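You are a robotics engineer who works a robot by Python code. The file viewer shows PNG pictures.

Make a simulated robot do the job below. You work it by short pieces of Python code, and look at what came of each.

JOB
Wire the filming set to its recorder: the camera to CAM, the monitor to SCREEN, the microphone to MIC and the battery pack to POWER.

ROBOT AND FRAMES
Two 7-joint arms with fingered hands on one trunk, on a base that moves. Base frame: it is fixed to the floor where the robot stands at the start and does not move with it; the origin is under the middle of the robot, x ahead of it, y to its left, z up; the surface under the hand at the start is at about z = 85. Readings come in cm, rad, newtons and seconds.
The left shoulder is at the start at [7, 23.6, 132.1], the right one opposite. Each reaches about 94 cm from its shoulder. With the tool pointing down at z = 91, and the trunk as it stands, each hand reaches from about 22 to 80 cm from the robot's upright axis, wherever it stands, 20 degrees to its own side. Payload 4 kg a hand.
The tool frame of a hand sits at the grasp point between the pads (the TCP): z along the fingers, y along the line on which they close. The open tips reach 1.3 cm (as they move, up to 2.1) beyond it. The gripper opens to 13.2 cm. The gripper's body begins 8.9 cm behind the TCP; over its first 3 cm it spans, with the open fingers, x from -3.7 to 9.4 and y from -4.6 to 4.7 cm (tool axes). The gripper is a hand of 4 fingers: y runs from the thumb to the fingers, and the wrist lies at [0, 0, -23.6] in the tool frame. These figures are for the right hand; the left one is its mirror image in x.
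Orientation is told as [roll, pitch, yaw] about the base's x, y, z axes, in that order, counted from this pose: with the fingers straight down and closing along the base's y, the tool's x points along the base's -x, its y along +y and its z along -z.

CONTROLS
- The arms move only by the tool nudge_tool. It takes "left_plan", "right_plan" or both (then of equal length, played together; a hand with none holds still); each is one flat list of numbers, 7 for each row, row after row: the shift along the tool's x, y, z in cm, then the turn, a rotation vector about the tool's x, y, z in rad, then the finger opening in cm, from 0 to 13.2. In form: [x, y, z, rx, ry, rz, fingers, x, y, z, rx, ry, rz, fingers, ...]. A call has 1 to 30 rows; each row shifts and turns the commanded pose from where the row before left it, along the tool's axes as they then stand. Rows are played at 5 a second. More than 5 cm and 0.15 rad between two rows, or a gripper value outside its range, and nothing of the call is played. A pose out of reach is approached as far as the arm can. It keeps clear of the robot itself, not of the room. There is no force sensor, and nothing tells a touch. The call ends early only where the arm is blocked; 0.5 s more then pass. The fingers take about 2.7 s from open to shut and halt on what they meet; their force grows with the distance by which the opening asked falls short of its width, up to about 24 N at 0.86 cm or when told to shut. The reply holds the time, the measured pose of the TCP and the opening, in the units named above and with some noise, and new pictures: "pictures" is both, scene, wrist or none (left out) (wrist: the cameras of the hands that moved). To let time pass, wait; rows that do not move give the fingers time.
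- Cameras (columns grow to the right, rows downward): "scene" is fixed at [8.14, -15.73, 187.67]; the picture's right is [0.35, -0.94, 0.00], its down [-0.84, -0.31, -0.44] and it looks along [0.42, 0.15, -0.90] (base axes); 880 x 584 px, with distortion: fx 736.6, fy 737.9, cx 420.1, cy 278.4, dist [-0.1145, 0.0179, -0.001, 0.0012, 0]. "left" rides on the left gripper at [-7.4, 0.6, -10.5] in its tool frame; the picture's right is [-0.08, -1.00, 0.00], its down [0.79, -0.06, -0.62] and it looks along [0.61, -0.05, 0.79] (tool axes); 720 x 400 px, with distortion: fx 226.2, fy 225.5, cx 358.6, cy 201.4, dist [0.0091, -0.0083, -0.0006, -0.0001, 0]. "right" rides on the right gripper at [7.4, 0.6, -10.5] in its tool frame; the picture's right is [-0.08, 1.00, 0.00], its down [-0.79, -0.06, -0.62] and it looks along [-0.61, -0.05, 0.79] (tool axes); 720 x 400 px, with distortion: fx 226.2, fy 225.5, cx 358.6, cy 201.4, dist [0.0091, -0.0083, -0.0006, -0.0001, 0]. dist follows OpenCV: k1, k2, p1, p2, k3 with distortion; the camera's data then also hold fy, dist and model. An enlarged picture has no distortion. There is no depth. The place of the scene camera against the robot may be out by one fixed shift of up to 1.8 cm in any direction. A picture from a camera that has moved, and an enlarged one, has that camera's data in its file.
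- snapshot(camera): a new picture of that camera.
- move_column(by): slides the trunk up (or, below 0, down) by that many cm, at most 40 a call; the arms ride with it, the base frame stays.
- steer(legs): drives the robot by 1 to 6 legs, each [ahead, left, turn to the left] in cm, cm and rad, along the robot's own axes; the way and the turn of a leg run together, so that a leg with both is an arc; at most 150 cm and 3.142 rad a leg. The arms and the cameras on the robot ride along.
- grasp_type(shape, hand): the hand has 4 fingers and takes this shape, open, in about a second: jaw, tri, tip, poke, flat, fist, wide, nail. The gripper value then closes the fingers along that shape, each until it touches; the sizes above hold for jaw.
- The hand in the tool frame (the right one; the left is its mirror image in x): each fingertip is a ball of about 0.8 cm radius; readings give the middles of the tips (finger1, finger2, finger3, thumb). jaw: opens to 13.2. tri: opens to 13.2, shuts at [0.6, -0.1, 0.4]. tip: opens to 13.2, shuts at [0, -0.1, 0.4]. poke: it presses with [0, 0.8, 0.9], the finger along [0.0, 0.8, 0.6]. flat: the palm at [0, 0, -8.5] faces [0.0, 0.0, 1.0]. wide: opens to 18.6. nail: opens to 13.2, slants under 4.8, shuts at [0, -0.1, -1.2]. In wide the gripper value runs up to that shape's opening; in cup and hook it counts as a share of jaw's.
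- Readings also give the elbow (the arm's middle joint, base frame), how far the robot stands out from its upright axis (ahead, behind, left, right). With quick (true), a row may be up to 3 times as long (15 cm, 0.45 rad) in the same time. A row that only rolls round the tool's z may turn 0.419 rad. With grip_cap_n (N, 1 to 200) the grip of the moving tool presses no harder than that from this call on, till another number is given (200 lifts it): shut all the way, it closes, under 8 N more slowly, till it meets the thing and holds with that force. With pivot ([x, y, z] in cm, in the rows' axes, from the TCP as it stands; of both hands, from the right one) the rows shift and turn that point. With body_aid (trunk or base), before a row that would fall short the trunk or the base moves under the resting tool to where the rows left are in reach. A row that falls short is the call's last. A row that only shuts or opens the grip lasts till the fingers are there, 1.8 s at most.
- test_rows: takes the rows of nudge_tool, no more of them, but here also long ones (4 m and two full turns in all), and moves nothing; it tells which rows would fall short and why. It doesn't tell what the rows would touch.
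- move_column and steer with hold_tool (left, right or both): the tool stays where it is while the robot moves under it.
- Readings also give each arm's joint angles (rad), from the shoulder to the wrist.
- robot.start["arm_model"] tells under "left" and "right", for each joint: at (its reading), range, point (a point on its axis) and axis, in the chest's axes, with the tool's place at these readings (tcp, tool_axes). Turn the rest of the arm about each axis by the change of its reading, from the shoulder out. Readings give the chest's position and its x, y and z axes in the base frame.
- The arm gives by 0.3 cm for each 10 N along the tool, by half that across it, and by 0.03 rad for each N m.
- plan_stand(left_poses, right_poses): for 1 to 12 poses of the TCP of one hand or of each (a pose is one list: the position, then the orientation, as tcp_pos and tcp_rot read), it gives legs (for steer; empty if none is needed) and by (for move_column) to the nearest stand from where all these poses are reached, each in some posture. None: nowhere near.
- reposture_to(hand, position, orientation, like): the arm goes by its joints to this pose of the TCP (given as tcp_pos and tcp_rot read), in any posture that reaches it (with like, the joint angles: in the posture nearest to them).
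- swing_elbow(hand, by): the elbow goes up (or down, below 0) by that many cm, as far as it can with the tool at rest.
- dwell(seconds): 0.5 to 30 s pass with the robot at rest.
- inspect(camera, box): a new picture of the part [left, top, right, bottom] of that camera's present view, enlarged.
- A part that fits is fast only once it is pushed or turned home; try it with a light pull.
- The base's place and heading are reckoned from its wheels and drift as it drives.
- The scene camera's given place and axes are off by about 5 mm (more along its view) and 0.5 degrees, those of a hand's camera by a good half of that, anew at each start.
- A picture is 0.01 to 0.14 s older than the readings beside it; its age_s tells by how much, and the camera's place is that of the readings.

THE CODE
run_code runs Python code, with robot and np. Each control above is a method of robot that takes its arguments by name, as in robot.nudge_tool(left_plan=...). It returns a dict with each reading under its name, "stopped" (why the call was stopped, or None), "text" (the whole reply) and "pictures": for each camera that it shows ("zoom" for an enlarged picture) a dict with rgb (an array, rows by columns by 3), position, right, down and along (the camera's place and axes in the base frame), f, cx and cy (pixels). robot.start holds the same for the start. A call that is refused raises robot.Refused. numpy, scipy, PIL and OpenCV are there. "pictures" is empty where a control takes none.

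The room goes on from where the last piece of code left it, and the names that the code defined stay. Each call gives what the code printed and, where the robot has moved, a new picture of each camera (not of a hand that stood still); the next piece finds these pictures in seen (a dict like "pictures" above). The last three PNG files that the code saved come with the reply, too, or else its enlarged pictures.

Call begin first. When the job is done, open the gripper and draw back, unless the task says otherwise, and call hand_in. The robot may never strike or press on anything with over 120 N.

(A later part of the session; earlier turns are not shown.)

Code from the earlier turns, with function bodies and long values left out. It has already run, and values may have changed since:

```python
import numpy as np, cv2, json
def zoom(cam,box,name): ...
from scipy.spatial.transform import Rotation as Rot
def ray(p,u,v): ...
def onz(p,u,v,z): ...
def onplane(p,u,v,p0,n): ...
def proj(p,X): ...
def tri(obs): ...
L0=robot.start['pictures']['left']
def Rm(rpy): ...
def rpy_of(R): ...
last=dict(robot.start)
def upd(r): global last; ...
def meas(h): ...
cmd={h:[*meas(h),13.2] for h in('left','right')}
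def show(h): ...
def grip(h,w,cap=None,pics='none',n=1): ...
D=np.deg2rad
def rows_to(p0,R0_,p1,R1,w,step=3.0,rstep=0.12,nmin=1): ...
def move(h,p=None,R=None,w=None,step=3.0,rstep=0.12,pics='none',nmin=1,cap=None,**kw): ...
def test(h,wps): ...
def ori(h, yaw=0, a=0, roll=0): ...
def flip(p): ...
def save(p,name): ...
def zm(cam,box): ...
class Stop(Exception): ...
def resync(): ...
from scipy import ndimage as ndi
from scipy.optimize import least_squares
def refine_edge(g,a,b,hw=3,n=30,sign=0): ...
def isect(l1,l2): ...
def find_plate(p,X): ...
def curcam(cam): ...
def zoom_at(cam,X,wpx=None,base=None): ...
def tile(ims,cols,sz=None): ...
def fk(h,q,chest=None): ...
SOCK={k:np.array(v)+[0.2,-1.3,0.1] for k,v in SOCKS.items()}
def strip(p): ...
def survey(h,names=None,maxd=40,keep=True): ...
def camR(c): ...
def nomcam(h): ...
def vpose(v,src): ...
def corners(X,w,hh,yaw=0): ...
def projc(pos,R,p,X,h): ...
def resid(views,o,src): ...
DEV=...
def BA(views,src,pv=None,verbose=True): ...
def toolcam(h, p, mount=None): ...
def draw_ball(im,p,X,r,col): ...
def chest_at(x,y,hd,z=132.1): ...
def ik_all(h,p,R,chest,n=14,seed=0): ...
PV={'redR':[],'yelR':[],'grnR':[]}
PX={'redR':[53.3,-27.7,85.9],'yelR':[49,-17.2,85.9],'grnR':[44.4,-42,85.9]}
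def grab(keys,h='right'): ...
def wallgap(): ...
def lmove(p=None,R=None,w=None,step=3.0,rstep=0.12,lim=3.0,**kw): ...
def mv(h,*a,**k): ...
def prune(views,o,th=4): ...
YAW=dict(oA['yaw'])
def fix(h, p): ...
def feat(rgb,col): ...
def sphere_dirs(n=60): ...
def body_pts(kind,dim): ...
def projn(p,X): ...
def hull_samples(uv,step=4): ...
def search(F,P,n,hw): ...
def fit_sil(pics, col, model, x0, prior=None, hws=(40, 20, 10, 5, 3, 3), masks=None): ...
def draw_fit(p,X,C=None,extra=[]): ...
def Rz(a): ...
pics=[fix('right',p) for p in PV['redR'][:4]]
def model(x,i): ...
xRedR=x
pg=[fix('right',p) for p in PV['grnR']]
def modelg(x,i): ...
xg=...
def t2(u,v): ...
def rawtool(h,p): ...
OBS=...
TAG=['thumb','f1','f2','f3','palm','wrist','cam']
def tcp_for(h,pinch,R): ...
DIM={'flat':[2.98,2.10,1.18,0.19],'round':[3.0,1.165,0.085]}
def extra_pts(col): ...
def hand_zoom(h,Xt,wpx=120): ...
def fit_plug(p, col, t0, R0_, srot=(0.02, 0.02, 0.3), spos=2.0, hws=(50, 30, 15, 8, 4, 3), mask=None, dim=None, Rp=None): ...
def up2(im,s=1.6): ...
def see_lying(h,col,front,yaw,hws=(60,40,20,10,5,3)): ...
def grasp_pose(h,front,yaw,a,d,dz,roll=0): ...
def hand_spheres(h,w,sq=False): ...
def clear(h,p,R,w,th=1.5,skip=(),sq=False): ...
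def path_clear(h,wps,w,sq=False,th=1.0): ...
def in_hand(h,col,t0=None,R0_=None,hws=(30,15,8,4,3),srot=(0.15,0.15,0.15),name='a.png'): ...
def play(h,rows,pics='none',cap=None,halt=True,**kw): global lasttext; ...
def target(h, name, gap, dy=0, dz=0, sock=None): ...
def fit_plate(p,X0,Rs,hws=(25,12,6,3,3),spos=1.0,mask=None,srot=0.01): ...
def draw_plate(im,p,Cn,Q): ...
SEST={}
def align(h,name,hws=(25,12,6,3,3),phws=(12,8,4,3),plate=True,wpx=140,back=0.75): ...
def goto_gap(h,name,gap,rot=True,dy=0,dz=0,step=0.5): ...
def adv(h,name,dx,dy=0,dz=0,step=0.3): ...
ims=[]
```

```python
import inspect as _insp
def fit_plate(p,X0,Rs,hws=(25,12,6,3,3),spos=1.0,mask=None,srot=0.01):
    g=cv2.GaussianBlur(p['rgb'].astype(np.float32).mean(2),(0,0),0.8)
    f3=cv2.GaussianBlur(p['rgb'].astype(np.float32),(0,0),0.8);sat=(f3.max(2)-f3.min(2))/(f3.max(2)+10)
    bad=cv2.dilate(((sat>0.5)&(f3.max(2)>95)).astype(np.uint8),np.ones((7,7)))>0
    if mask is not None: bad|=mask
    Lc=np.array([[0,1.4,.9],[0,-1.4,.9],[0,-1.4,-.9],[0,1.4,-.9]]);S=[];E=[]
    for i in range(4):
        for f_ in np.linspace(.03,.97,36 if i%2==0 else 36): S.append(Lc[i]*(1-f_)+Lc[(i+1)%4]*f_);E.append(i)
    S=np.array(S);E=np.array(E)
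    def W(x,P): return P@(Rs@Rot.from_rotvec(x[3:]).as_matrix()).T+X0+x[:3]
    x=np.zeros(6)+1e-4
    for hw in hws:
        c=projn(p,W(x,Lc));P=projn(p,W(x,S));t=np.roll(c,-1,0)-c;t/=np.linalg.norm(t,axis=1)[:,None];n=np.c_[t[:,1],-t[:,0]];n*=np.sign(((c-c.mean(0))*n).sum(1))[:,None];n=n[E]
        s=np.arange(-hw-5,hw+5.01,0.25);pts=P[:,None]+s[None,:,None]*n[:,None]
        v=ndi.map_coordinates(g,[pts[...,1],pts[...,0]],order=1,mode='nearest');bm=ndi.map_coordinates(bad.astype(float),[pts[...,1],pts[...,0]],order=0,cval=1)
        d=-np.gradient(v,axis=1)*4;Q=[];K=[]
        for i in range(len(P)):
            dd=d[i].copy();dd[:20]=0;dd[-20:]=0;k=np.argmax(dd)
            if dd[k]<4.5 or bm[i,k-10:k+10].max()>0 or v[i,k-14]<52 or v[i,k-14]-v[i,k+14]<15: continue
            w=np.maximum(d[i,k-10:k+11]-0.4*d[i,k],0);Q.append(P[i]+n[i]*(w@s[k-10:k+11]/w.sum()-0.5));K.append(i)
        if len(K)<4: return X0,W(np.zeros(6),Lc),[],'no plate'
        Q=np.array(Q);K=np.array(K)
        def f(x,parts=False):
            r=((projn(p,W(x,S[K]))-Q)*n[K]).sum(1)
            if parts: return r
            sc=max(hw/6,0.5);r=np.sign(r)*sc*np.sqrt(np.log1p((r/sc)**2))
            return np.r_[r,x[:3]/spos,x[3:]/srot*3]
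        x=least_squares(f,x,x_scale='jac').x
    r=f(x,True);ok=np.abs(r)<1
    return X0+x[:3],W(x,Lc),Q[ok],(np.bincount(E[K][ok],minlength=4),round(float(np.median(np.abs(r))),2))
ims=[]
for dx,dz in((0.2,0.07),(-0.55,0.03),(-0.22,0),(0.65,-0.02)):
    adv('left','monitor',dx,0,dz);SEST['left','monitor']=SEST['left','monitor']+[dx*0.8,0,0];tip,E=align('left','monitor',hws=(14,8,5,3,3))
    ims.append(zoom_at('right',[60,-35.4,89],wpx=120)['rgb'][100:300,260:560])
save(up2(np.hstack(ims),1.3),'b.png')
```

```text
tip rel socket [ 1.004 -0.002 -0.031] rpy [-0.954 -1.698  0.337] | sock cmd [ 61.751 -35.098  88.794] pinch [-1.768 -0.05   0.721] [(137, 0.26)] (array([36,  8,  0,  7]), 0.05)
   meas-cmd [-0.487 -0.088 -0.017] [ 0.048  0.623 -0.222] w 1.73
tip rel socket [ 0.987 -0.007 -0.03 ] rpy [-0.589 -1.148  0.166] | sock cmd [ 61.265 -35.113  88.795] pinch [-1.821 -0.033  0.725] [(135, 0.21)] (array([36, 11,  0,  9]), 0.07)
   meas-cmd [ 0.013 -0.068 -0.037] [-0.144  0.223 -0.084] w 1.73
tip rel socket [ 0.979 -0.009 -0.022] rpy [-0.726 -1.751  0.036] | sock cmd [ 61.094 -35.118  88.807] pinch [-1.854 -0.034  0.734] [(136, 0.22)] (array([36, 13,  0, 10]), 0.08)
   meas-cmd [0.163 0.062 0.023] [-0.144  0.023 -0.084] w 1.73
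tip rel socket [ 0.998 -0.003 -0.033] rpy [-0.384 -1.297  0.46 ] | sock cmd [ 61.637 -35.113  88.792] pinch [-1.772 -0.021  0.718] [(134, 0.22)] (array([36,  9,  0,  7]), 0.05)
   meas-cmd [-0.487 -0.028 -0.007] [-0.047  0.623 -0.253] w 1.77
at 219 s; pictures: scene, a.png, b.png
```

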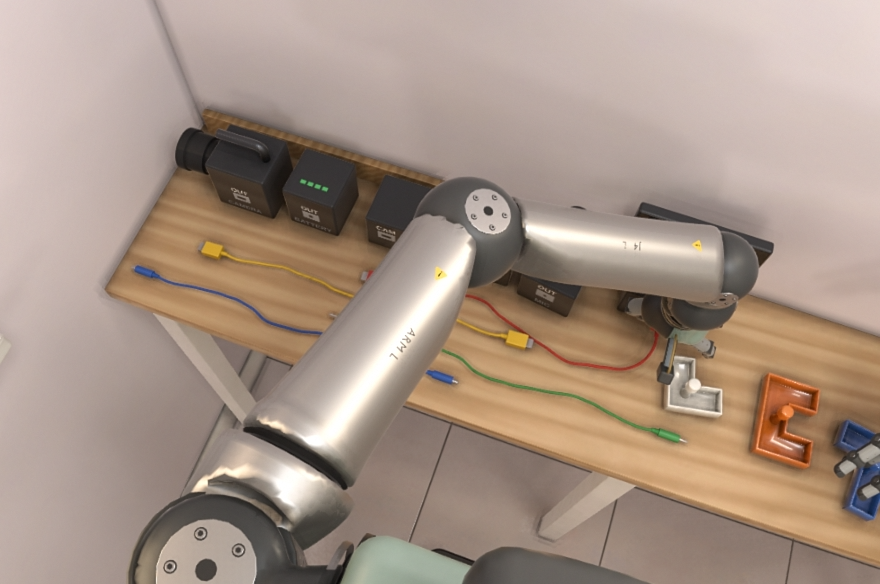

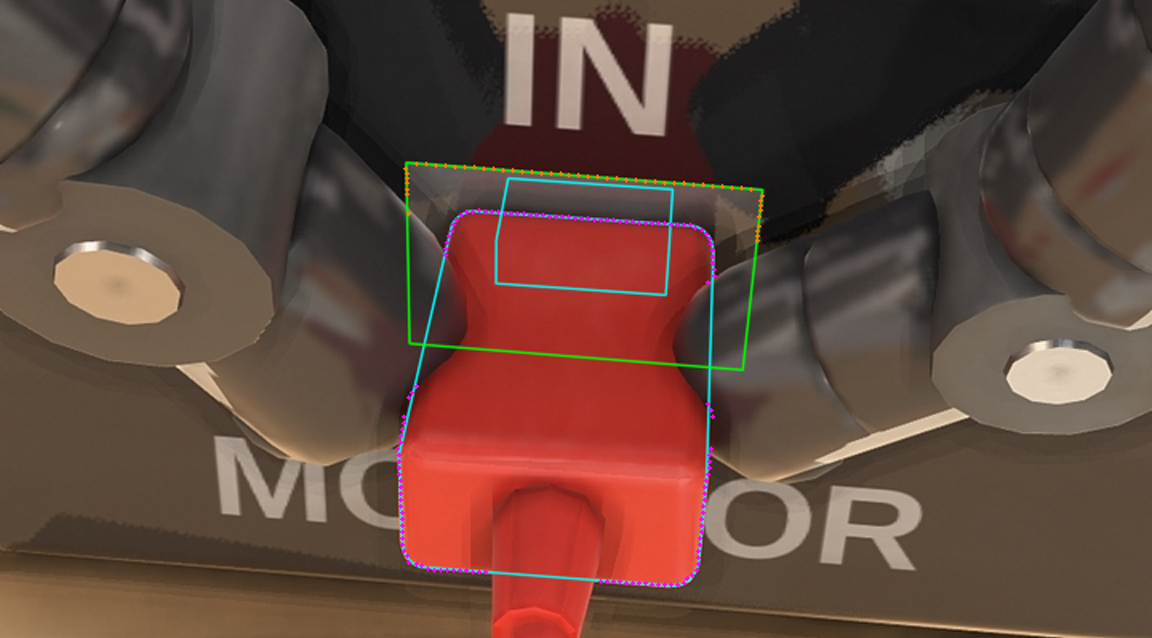

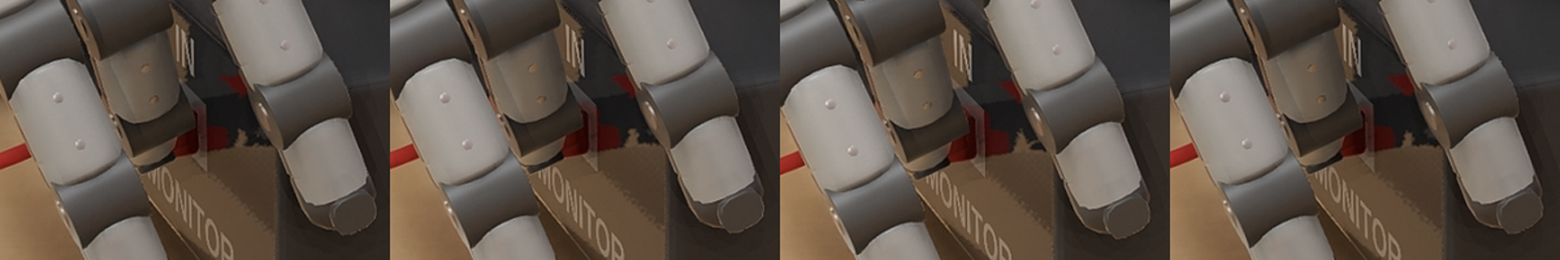

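```python
adv('left','monitor',-0.4)
grip('left',3.2,n=2);print(last['left_fingertips'])
lmove(cmd['left'][0]+[-0.5,0,3],step=1);lmove(cmd['left'][0]+[-3,0,6],step=2)
upd(robot.dwell(seconds=1))
p=zoom_at('right',[60,-35.4,89],wpx=120);save(up2(p['rgb']),'b.png')
lmove([48,-12,100],ori('left',-20,15));show('left')
```

```text
[[-2.25, 10.0, -0.88], [-0.01, 2.38, 0.56], [2.33, 9.95, -0.92], [0.0, -2.64, 0.32]]
left pos [ 47.81 -12.22  99.99] rot [-0.004, 0.261, 2.792] w 3.41 cmd [ 48. -12. 100.] j [1.843, 0.67, -1.967, 2.192, -1.161, -0.197, 1.131] elb [35.26, 16.89, 138.97] t 228.5
at 229 s; pictures: scene, left, b.png
```

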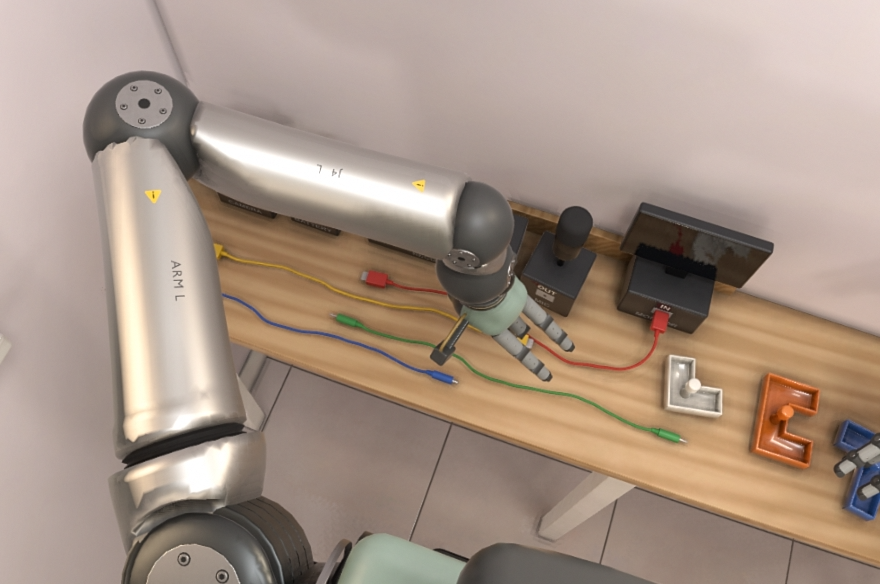

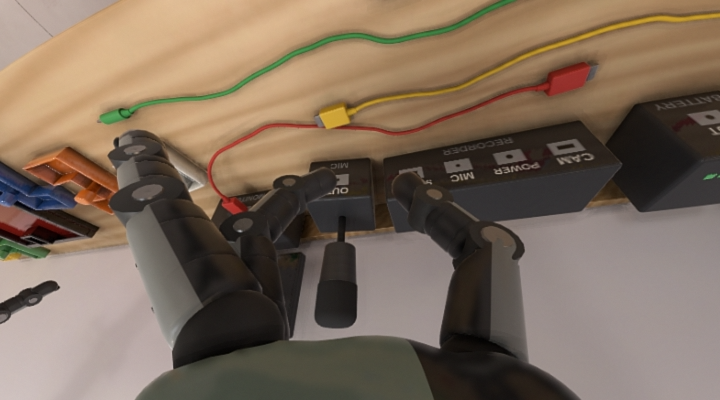

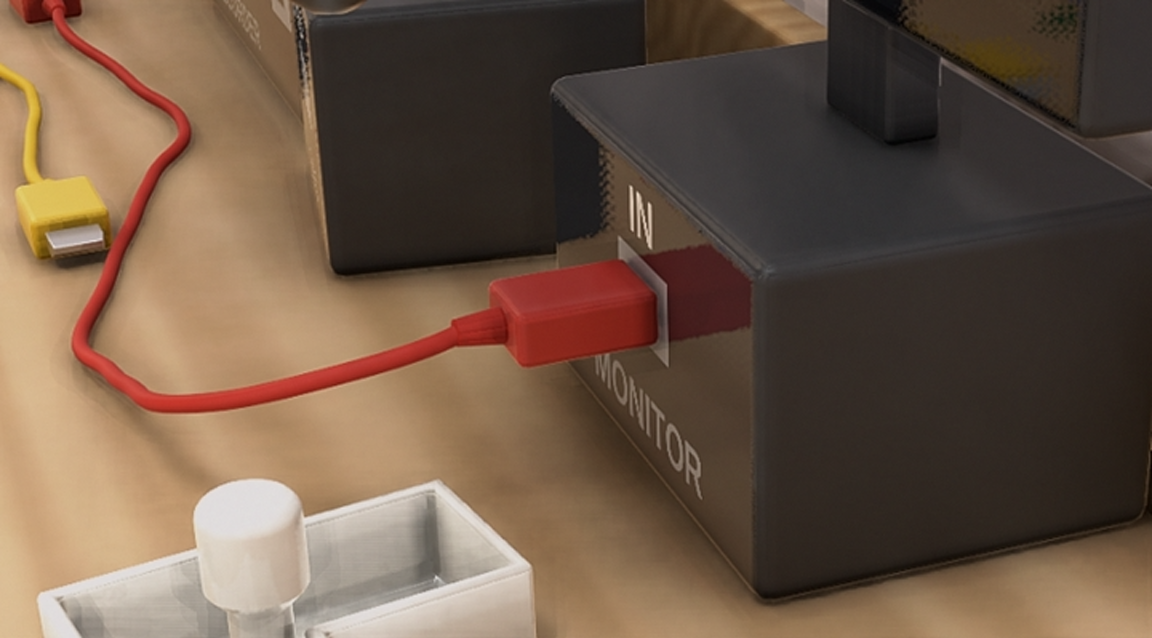

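```python
Ss=fix('scene',seen['scene'])
for n,u,v in [('redL',377,279),('yelR',517,340),('red cable',547,347),('red cable',620,368)]: print(n,onz(Ss,u,v,85.6))
wps=[([38,-8,106],ori('left',-15,40)),([36,-10,98],ori('left',-20,65))]
test('left',wps);path_clear('left',wps,3.2)
s=ik_all('left',np.array([36,-10,98.]),ori('left',-20,65),chest_at(0,-26,0),n=14);s.sort(key=lambda t:t[1][1])
for q,e in s: print(np.round(q,2),np.round(e))
```

```text
redL [53.441  6.274 85.6  ]
yelR [ 51.274 -16.629  85.6  ]
red cable [ 51.732 -21.092  85.6  ]
red cable [ 52.234 -32.044  85.6  ]
left hand would fall short: row 1, 2 (row 1: joint 4 at its end (1 is at the shoulder); short by 6.7 cm and 0.227 rad; the last pose is in reach with the trunk moved by 5.0 cm; with body_aid the robot looks for a place from which the rows are in reach)
left fingertips at the last pose, as now bent (base frame): [[30.5, -19.0, 96.3], [35.6, -12.4, 97.7], [32.4, -19.5, 100.5], [37.1, -7.6, 97.8]]
path clearance {}
at 229 s; pictures: scene
```

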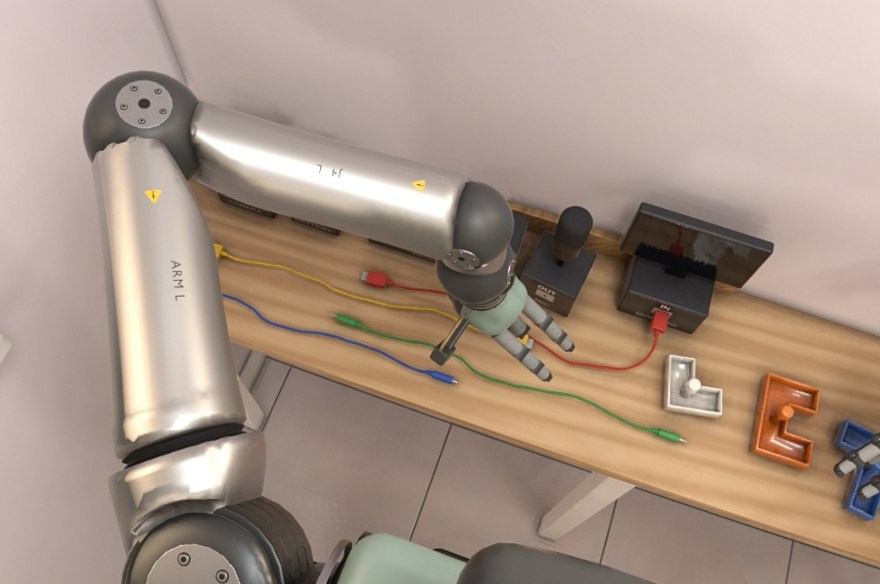

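```python
move('right',[48,-58,108],ori('right',30,20))
r=upd(robot.steer(legs=[[-24,0,0]]));upd(robot.dwell(seconds=1));resync();print(last['robot x, y, heading']);show('left');show('right')
bx,by,_=last['robot x, y, heading']
wps=[([bx+44,by+18,85],ori('left',0,20)),([bx+30,by+22,66],ori('left',0,25))]
test('left',wps)
```

```text
STOPPED: stopped in leg 1: the robot was blocked (the scanner: something stands in the base's way); the commanded pose is now the measured one
[-14.05, -24.95, -0.005]
left pos [ 33.8  -12.24  99.98] rot [0.002, 0.262, 2.79] w 3.41 cmd [ 33.8  -12.24  99.98] j [1.841, 0.677, -1.963, 2.189, -1.155, -0.192, 1.126] elb [21.85, 17.07, 138.76] t 237.9
right pos [ 33.88 -57.94 108.11] rot [0.001, -0.354, 0.519] w 13.21 cmd [ 33.88 -57.94 108.11] j [1.836, 1.34, -1.674, 2.203, -1.325, 0.017, 0.353] elb [3.28, -82.23, 134.95] t 237.9
every row is in reach
left fingertips at the last pose, as now bent (base frame): [[13.5, -13.3, 66.1], [16.3, -5.4, 65.5], [17.6, -13.2, 68.1], [16.2, -0.4, 65.7]]
at 238 s; pictures: scene, right, left
```

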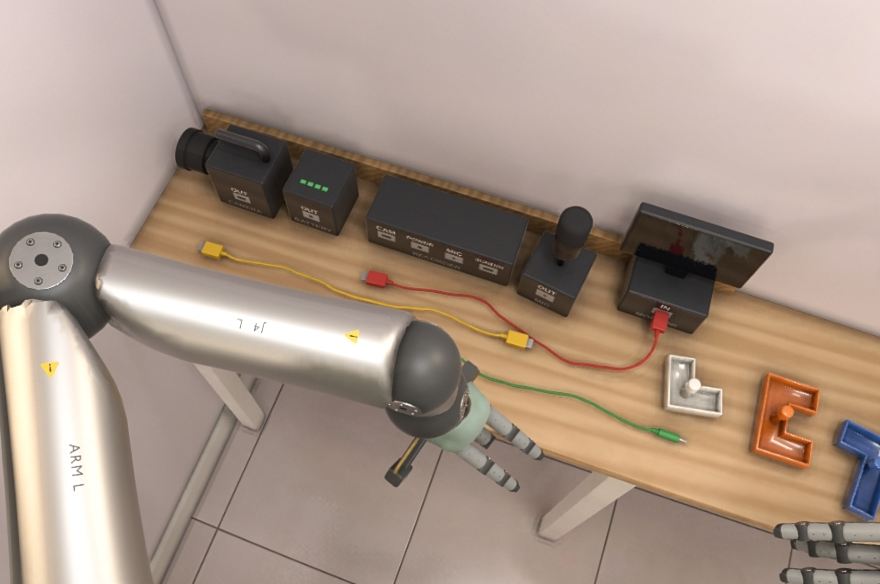

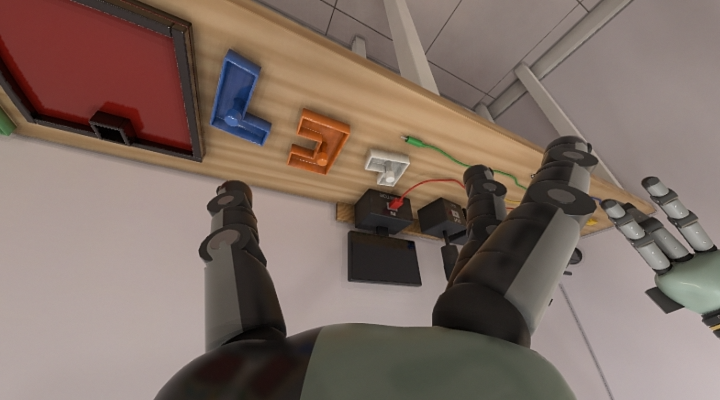

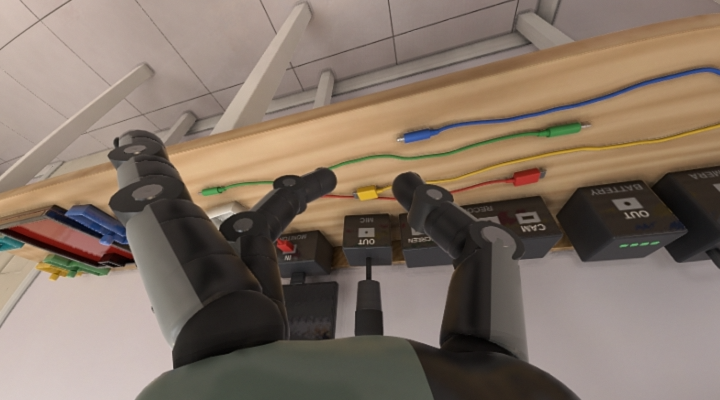

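```python
save(up2(L0['rgb'][190:400,300:720],3),'a.png')
for n,u,v,z in [('leg1 foot',447,213,0),('leg2 foot',520,220,0),('top corner',645,338,75),('top edge',535,327,75),('top corner',645,338,90),('top edge',535,327,90),('base l',352,195,30),('base r',435,200,30)]:
    print(n,onz(L0,u,v,z))
```

```text
leg1 foot [-36.467 -46.635   0.   ]
leg2 foot [ -39.161 -104.431    0.   ]
top corner [ -60.126 -149.267   75.   ]
top edge [-48.211 -73.815  75.   ]
top corner [-23.068 -98.423  90.   ]
top edge [-14.575 -44.641  90.   ]
base l [-3.019 25.572 30.   ]
base r [ -2.938 -19.606  30.   ]
at 238 s; pictures: a.png
```

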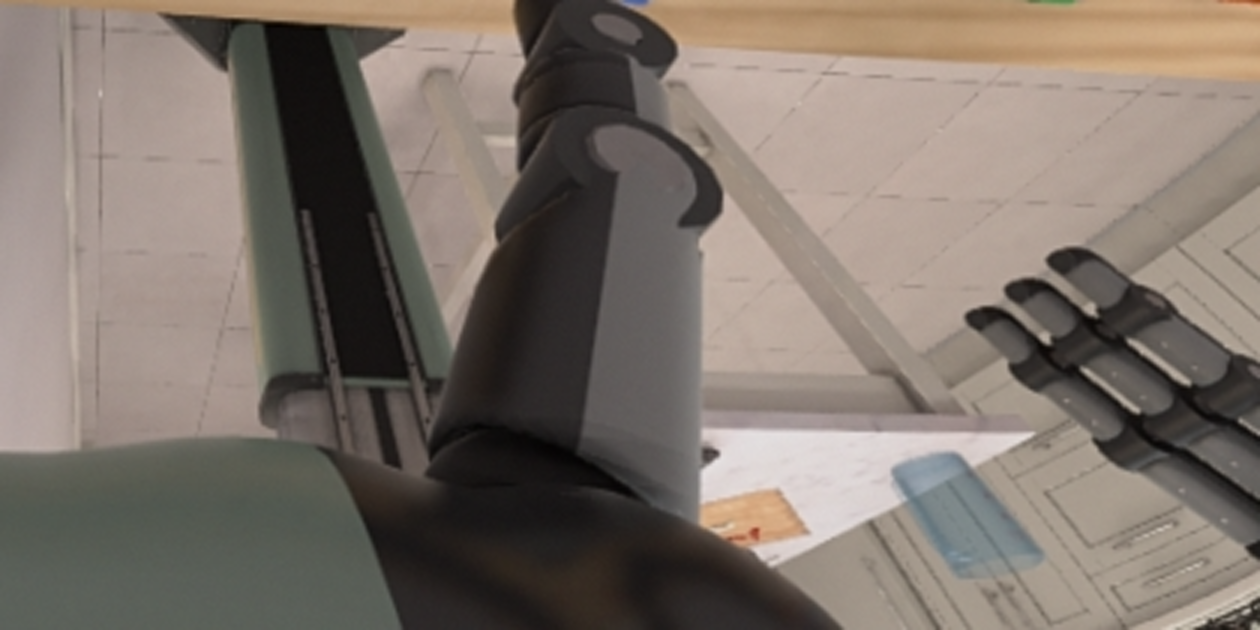

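```python
wps=[([28,-6,98],ori('left',-10,15)),([27,-4,80],ori('left',0,20)),([bx+30,by+24,66],ori('left',0,20))]
test('left',wps);res=path_clear('left',wps,3.2,th=4)
for p_,R_ in wps: lmove(p_,R_);show('left')
print(last['stands out'])
```

```text
every row is in reach
left fingertips at the last pose, as now bent (base frame): [[13.5, -11.3, 66.3], [16.2, -3.4, 65.5], [17.8, -11.2, 67.9], [16.2, 1.6, 65.7]]
path clearance {}
left pos [27.98 -5.84 98.13] rot [0.004, 0.259, 2.962] w 3.41 cmd [28. -6. 98.] j [1.822, 0.873, -2.021, 2.402, -1.206, -0.33, 1.295] elb [17.26, 22.65, 137.05] t 239.0
left pos [26.98 -4.09 79.96] rot [0.002, 0.349, 3.139] w 3.41 cmd [27. -4. 80.] j [1.358, 0.829, -2.194, 2.121, -0.735, -0.82, 1.051] elb [18.05, 21.64, 125.19] t 242.4
left pos [16.11 -0.92 66.05] rot [0.002, 0.349, 3.139] w 3.41 cmd [15.95 -0.95 66.  ] j [0.796, 0.911, -2.175, 1.895, 0.08, -0.909, 0.298] elb [8.56, 23.8, 114.72] t 245.1
[53.6, 28.8, 57.6, 63.9]
at 245 s; pictures: scene, left
```

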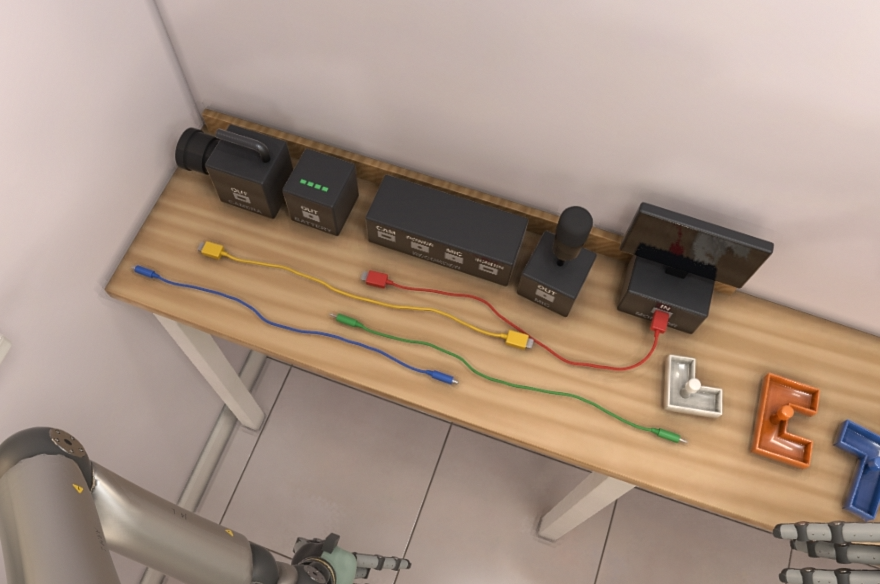

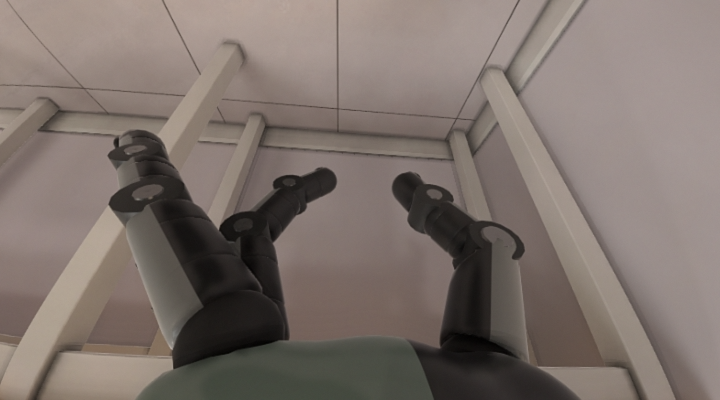

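```python
r=upd(robot.swing_elbow(hand='left',by=-12));print(r['text'][:200]);show('left');print(last['stands out'])
poses=[([49.3,32,86.4],ori('right',92,20)),([42.1,40,86.4],ori('right',95,20)),([56,30.7,90],ori('right',6,20)),([56.5,19,90],ori('right',10,20,10)),([49,32,105],ori('right',60,20))]
for b in [(2,-14,35,132),(2,-12,40,125),(3,-8,35,125),(3,-8,45,125)]:
    print(b)
    for p_,R_ in poses:
        s=ik_all('right',np.array(p_),R_,chest_at(*b),n=8);s.sort(key=lambda t:-t[1][2])
        print('  ',len(s),[(np.round(q,1).tolist(),np.round(e).tolist()) for q,e in s[:1]])
```

```text
time_s: 248.1
left_tcp_pos: [16.03, -0.94, 66.07]
left_tcp_rot: [0.003, 0.347, 3.137]
left_width: 3.41
left_shape: tip
left_fingertips: [[-2.24, 10.27, -1.21], [-0.01, 2.38, 0.56], [2.35, 10.23, -1.22
left pos [16.03 -0.94 66.07] rot [0.003, 0.347, 3.137] w 3.41 cmd [15.95 -0.95 66.  ] j [-0.595, 0.415, -0.258, 1.892, -0.04, -0.89, -1.051] elb [-22.15, 11.38, 104.08] t 248.1
[53.5, 28.8, 44.1, 64.0]
(2, -14, 35, 132)
   2 [([1.3, -0.1, -1.7, 0.8, -1.0, -0.1, -0.2], [45.0, -6.0, 123.0])]
   0 []
   0 []
   1 [([1.1, 0.3, -1.3, 1.3, -1.4, -0.8, 1.3], [50.0, -16.0, 118.0])]
   2 [([2.0, -0.1, -2.2, 1.2, -0.9, 0.3, 1.0], [43.0, -5.0, 143.0])]
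(2, -12, 40, 125)
   3 [([1.1, 0.1, -1.0, 1.1, -1.4, -0.6, -0.3], [48.0, -7.0, 111.0])]
   4 [([1.8, -0.3, -2.5, 1.1, -0.3, 0.4, 0.8], [40.0, 4.0, 131.0])]
   2 [([1.9, -0.3, -2.5, 1.0, -0.9, 0.4, 2.0], [40.0, 4.0, 132.0])]
   4 [([2.0, 0.2, -2.4, 1.7, -0.7, -0.1, 2.0], [50.0, -9.0, 138.0])]
   4 [([2.1, 0.1, -2.0, 1.4, -1.0, 0.3, 1.0], [46.0, -5.0, 140.0])]
(3, -8, 35, 125)
   3 [([1.9, -0.1, -2.5, 1.4, -0.3, 0.3, 0.7], [47.0, -0.0, 135.0])]
   3 [([1.9, -0.3, -2.5, 1.2, -0.3, 0.4, 0.8], [41.0, 5.0, 132.0])]
   2 [([1.9, -0.3, -2.5, 1.2, -0.8, 0.4, 2.1], [41.0, 5.0, 134.0])]
   4 [([2.0, 0.2, -2.4, 1.8, -0.8, -0.1, 2.0], [52.0, -9.0, 137.0])]
   4 [([2.2, 0.0, -2.2, 1.5, -0.8, 0.3, 1.2], [45.0, -5.0, 144.0])]
(3, -8, 45, 125)
   3 [([1.1, 0.4, -1.1, 1.4, -1.4, -0.5, -0.0], [53.0, -6.0, 111.0])]
   3 [([1.3, 0.2, -1.5, 1.3, -1.2, -0.3, 0.1], [51.0, 2.0, 117.0])]
   2 [([1.7, 0.2, -1.9, 1.3, -1.4, -0.2, 1.8], [51.0, 3.0, 127.0])]
   1 [([0.3, 0.2, -0.4, 2.0, 0.4, -1.9, -0.9], [38.0, -15.0, 93.0])]
   1 [([1.8, 0.4, -1.7, 1.6, -1.4, -0.0, 1.0], [54.0, -3.0, 134.0])]
at 248 s; pictures: scene
```

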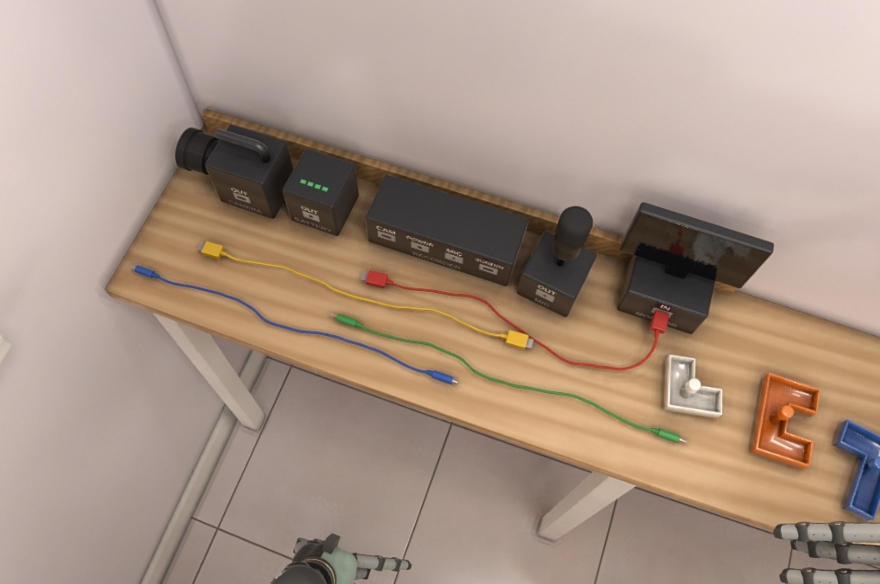

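```python
wps=[([bx+46,by-14,114],ori('right',30,10))];test('right',wps)
move('right',*wps[0]);show('right');print(last['stands out'])
r=upd(robot.steer(legs=[[14,0,0],[2,10,0],[0,0,D(30)]]));upd(robot.dwell(seconds=1));resync();print(last['robot x, y, heading']);show('left');show('right');print(last['stands out'])
```

```text
every row is in reach
right fingertips at the last pose, as now bent (base frame): [[24.7, -31.4, 114.8], [28.4, -32.7, 113.4], [28.7, -29.3, 115.4], [35.8, -45.7, 113.6]]
right pos [ 31.92 -39.31 113.89] rot [0.0, -0.174, 0.521] w 13.21 cmd [ 31.95 -38.95 114.  ] j [2.229, 0.661, -1.932, 2.196, -1.216, 0.302, 1.007] elb [16.73, -68.18, 149.29] t 250.6
[51.3, 28.8, 44.4, 50.1]
[1.8, -16.17, 0.518]
left pos [15.58 20.36 66.  ] rot [0.003, 0.346, -2.623] w 3.41 cmd [15.58 20.36 66.  ] j [-0.595, 0.417, -0.265, 1.895, -0.031, -0.89, -1.051] elb [-23.76, 11.98, 103.87] t 255.3
right pos [ 48.17  -5.05 113.92] rot [0.001, -0.174, 1.04] w 13.21 cmd [ 48.17  -5.05 113.92] j [2.229, 0.66, -1.932, 2.196, -1.216, 0.302, 1.007] elb [49.21, -37.77, 149.17] t 255.3
[51.3, 28.8, 44.4, 50.1]
at 255 s; pictures: scene, right, left
```

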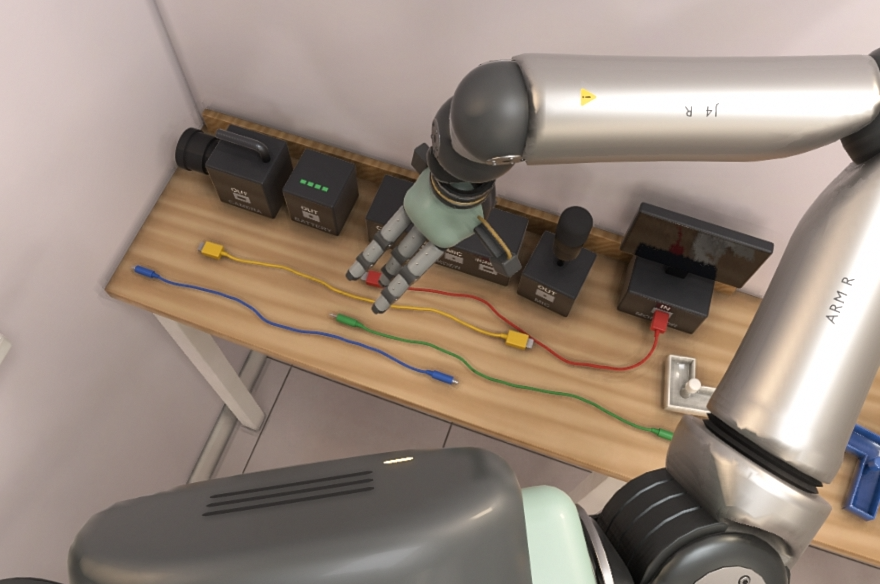

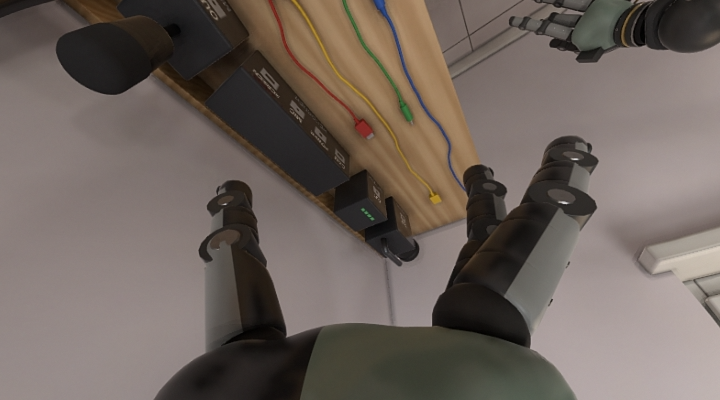

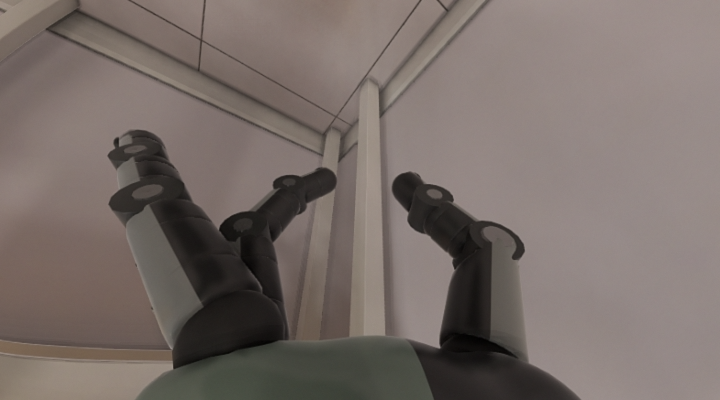

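```python
Rr=fix('right',seen['right']);print('sill',onplane(Rr,640,255,[0,47,0],[0,1,0]),onplane(Rr,655,272,[0,47,0],[0,1,0]),onplane(Rr,655,272,[0,42,0],[0,1,0]))
r=upd(robot.steer(legs=[[6.7,8.8,0]]));upd(robot.move_column(by=-6));upd(robot.dwell(seconds=1.5));resync();print(last['robot x, y, heading']);show('left');show('right')
wps=[([48,18,98],ori('right',15,25)),([48,26,98],ori('right',60,20)),([49.3,32,95],ori('right',92,20)),([49.3,32,86.4],ori('right',92,20)),([49,36,104],ori('right',70,20)),([52,31,96],ori('right',6,20)),([56,30.7,90],ori('right',6,20))]
test('right',wps)
```

```text
sill [ 20.946  47.    103.944] [ 20.969  47.    107.293] [ 22.774  42.    108.635]
[3.12, -5.39, 0.515]
left pos [17.   31.19 60.01] rot [0.003, 0.346, -2.624] w 3.41 cmd [17.   31.19 60.01] j [-0.595, 0.419, -0.264, 1.897, -0.033, -0.892, -1.049] elb [-22.64, 22.92, 98.05] t 259.9
right pos [ 49.54   5.87 107.89] rot [0.001, -0.174, 1.04] w 13.21 cmd [ 49.54   5.87 107.89] j [2.232, 0.66, -1.932, 2.196, -1.216, 0.304, 1.009] elb [50.9, -27.08, 143.23] t 259.9
every row is in reach
right fingertips at the last pose, as now bent (base frame): [[52.4, 40.5, 90.4], [55.5, 37.9, 89.4], [56.8, 40.8, 91.8], [57.0, 23.0, 89.6]]
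at 260 s; pictures: scene, right, left
```

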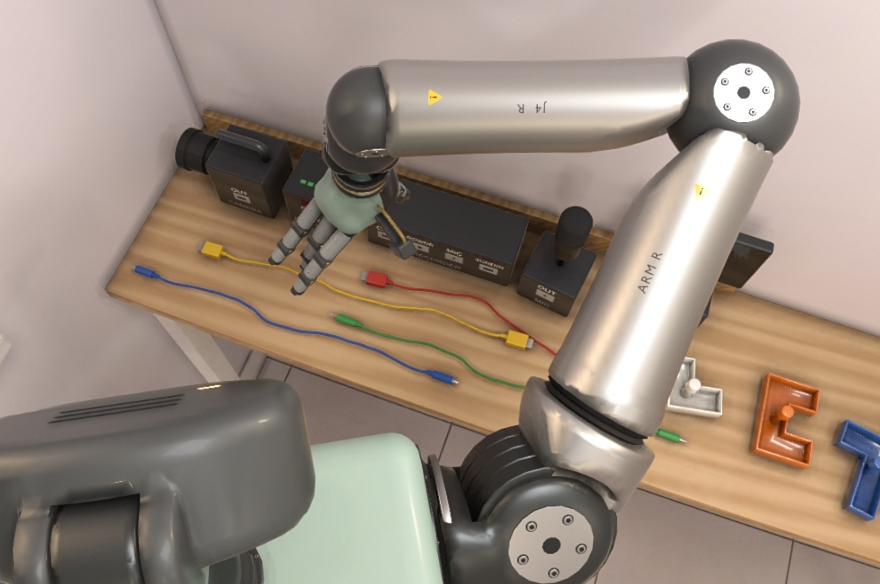

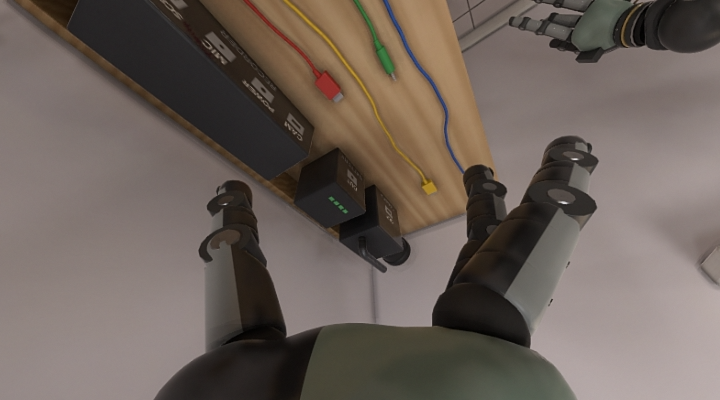

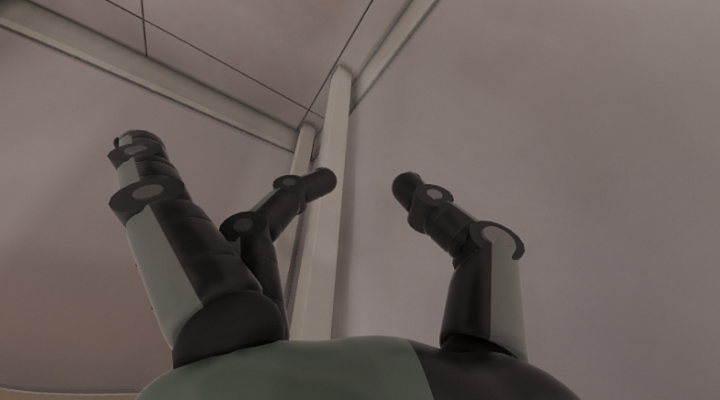

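```python
SOCK0={k:np.array(v) for k,v in SOCK.items()};YAW0=dict(YAW);TF=np.zeros(4)
C0=np.array([58,0,0.])
def cur(X): return (np.array(X,float)-C0)@Rz(TF[3]).T+C0+TF[:3]
def ref(X): return (np.array(X,float)-C0-TF[:3])@Rz(TF[3])+C0
def clear(h,p,R,w,th=1.5,skip=(),sq=False):
    S=hand_spheres(h,w,sq);X=ref(S[:,:3]@R.T+np.array(p));out=[]
    for n,(lo,hi,yaw) in OBS.items():
        lo=np.array(lo);hi=np.array(hi);c=np.array([lo[0],(lo[1]+hi[1])/2,0]);Y=(X-c)@Rz(yaw)+c
        d=np.linalg.norm(np.maximum(0,np.maximum(lo-Y,Y-hi)),axis=1)-S[:,3]
        for t in range(7):
            m=d[S[:,4]==t].min()
            if m<th and n not in skip: out.append((n,TAG[t],round(float(m),2)))
    return out
def setTF(x):
    global TF
    TF=np.array(x)
    for n in SOCK0: SOCK[n]=cur(SOCK0[n])
    for d in YAW0: YAW[d]=YAW0[d]+TF[3]
    SEST.clear()
def reloc(views):
    def f(x):
        r=[]
        for v in views:
            for n,p,q in v['obs']:
                X=(corners(SOCK0[n],2.818,1.832,YAW0[DEV[n]])-C0)@Rz(x[3]).T+C0+x[:3]
                pp=fix(v['h'],p);r.append((projn(pp,X)-q).ravel())
        return np.r_[np.concatenate(r),x[3]/0.01]
    s=least_squares(f,TF,loss='soft_l1',f_scale=3);print('TF',s.x[:3],np.rad2deg(s.x[3]),'res px',np.round(np.abs(s.fun[:-1]).reshape(-1,8).max(1),1));setTF(s.x)
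move('right',[48,14,97],ori('right',10,25));v1=survey('right',['camera','battery','CAM','POWER','MIC'],keep=False)
move('right',[48,24,96],ori('right',10,25));v2=survey('right',['camera','battery','CAM','POWER'],keep=False)
reloc([v1,v2]);save(np.zeros((8,8,3),np.uint8),'a.png')
```

```text
right [48. 14. 97.] ['battery', 'CAM', 'MIC'] [49.24, -7.74, 140.08]
right [48. 24. 96.] ['camera', 'battery', 'CAM', 'POWER'] [45.63, -0.65, 137.97]
TF [ 0.3   -0.732 -0.029] -0.9050371716339031 res px [4.5 4.4 4.  2.2 2.6 3.8 4.4]
at 265 s; pictures: scene, right, a.png
```

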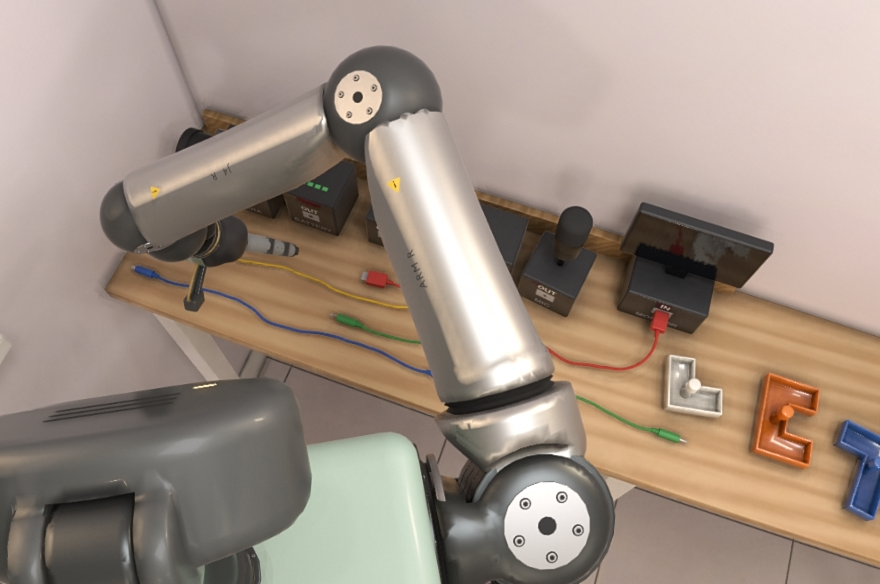

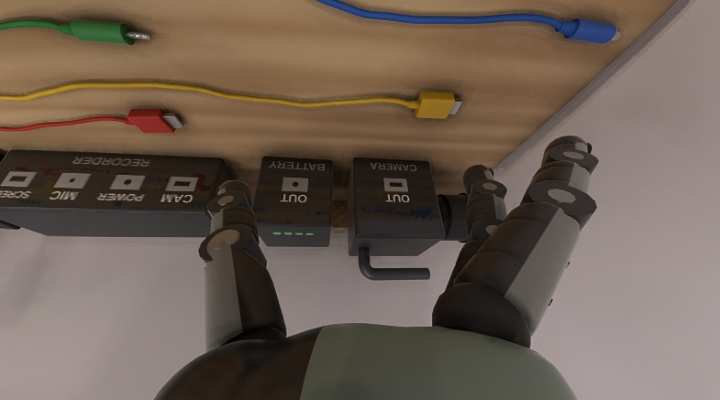

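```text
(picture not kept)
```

```python
PV['bluL']=[];PX['bluL']=cur([42.1,40.4,85.4])
move('right',[45,30,96],ori('right',25,15));grab(['bluL'])
grip('right',3.4,n=2)
def hover(h,col,front,yaw,a,d,yoff=0,roll=0,dz=3.8):
    R=ori(h,yaw+yoff,a,roll);P=tcp_for(h,np.array(front)-d*Rz(D(yaw))[:,0],R)
    print('at grasp',clear(h,P+[0,0,0.7],R,cmd[h][2],th=1.2,skip=('table',)))
    wps=[(P+[0,0,max(dz,cmd[h][0][2]-P[2])],R),(P+[0,0,dz],R)]
    res=path_clear(h,wps,cmd[h][2])
    if min(list(res.values())+[9])<0.3: raise Stop('path not clear')
    for p_,R_ in wps: mv(h,p_,R_,step=2.5)
    return see_lying(h,col,front,yaw)
fw,yw=hover('right','yel',cur([49.3,34.0,85.42]),88,20,2.0,yoff=8)
```

```text
at grasp []
path clearance {}
plug front (cmd frame) [49.846 33.611 85.183] yaw 92.08 pitch 0.32 [(180, 0.34)]
at 274 s; pictures: scene, right, a.png
```

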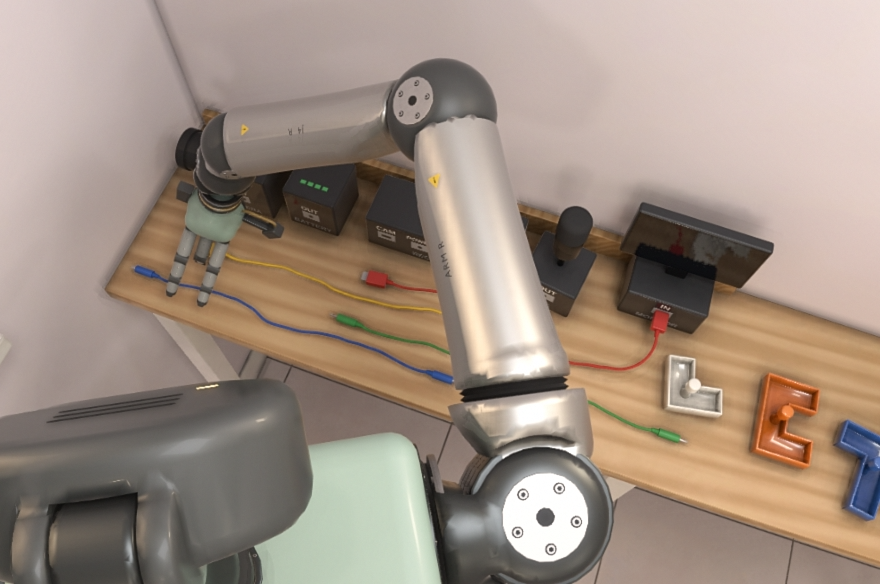

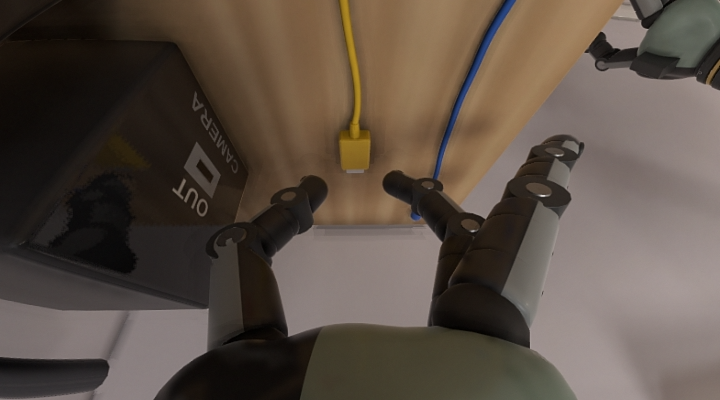

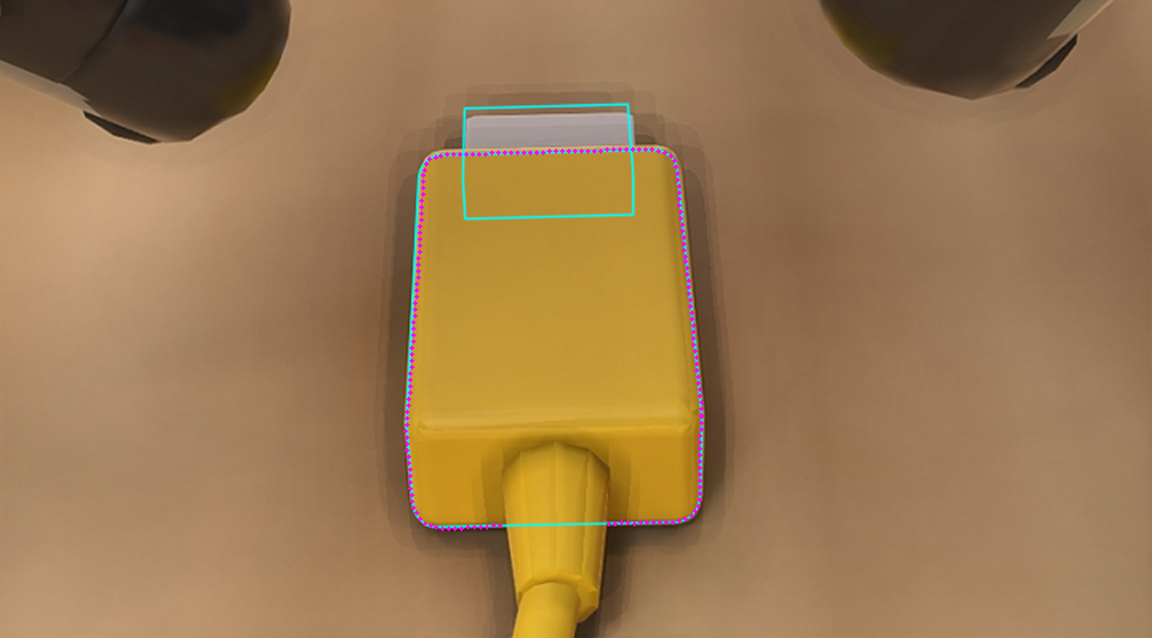

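```python
def refine_rgb(G,P,n,off):
    s=np.arange(-6,7.01,0.25);Q=P+n*np.nan_to_num(off)[:,None];pts=Q[:,None]+s[None,:,None]*n[:,None]
    v=np.stack([ndi.map_coordinates(G[...,c],[pts[...,1],pts[...,0]],order=1,mode='nearest') for c in range(3)],-1)
    m=np.linalg.norm(np.gradient(v,axis=1),axis=2);out=off.copy();win=(s>=-2.5)&(s<=3)
    for i in np.where(~np.isnan(off))[0]:
        k=np.argmax(m[i]*win);w=np.maximum(m[i,k-7:k+8]-0.5*m[i,k],0)
        out[i]=off[i]+(w@s[k-7:k+8])/max(w.sum(),1e-9)
    return out
def fit_sil(pics,col,model,x0,prior=None,hws=(40,20,10,5,3,3),masks=None):
    Fs=[feat(p['rgb'],col) for p in pics];Gs=[cv2.GaussianBlur(p['rgb'].astype(np.float32),(0,0),0.7) for p in pics];x=np.array(x0,float)
    for hw in hws:
        C=[]
        for i,p in enumerate(pics):
            i0,i1,fr,P,n=hull_samples(projn(p,model(x,i)));off=search(Fs[i],P,n,hw+1)
            if hw<=10: off=refine_rgb(Gs[i],P,n,off)
            k=~np.isnan(off);Q=P+n*np.nan_to_num(off)[:,None]
            if masks is not None and masks[i] is not None:
                qi=np.clip(np.round(Q).astype(int),0,[Fs[i].shape[1]-1,Fs[i].shape[0]-1]);k&=~masks[i][qi[:,1],qi[:,0]]
            C.append((i0[k],i1[k],fr[k],Q[k],n[k]))
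        def f(x,parts=False):
            r=[]
            for i,p in enumerate(pics):
                uv=projn(p,model(x,i));i0,i1,fr,Q,n=C[i]
                r.append(((uv[i0]*(1-fr[:,None])+uv[i1]*fr[:,None]-Q)*n).sum(1))
            if parts: return r
            r=np.concatenate(r);sc=max(hw/5,0.6);r=np.sign(r)*sc*np.sqrt(np.log1p((r/sc)**2))
            return np.r_[r,prior(x)] if prior else r
        x=least_squares(f,x,x_scale='jac',max_nfev=30).x
    r=f(x,True)
    return x,C,[(len(a),round(float(np.median(np.abs(a))),2) if len(a) else None) for a in r]
x,C,st=fit_sil(pics,'red',model,xRedR,prior=lambda x:np.r_[x[8:]/0.03,(x[7]-0.15)/0.05],hws=(10,5,3,3));print(x[:8],st);DIM['flat']=list(x[4:8])
x,C,st=fit_sil(pg,'grn',modelg,xg,prior=lambda x:np.r_[x[7:]/0.03,(x[6]-0.1)/0.05],hws=(10,5,3,3));print(x[:7],st);DIM['round']=list(x[4:7])
pb=[fix('right',p) for p in PV['bluL']]
x,C,st=fit_sil(pb,'blu',modelg,np.r_[cur([42.1,41.9,85.4]),np.pi/2,3,1.17,0.085,np.zeros(3)],prior=lambda x:np.r_[x[7:]/0.003,(x[6]-0.085)/0.02,(x[4]-DIM['round'][0])/0.003],hws=(60,40,20,10,5,3,3));print(x[:7],st);xBluL=x
save(up2(draw_fit(pb[0],modelg(x,0),C[0],[E@Rz(x[3]).T+x[:3] for E in extra_pts('blu')])),'b.png')
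fw,yw=see_lying('right','yel',fw,yw,hws=(15,8,4,3))
```

```text
[ 53.483 -28.443  85.471  -1.579   2.997   2.109   1.179   0.224] [(120, 0.18), (155, 0.13), (137, 0.28), (141, 0.21)]
[ 44.848 -42.563  85.329  -1.586   3.057   1.187   0.126] [(122, 0.37), (102, 0.31), (121, 0.2), (120, 0.17)]
[43.06  41.98  85.268  1.558  3.057  1.204  0.08 ] [(120, 0.08)]
plug front (cmd frame) [49.86  33.439 85.362] yaw 91.74 pitch 0.31 [(182, 0.15)]
at 275 s; pictures: scene, b.png, a.png
```

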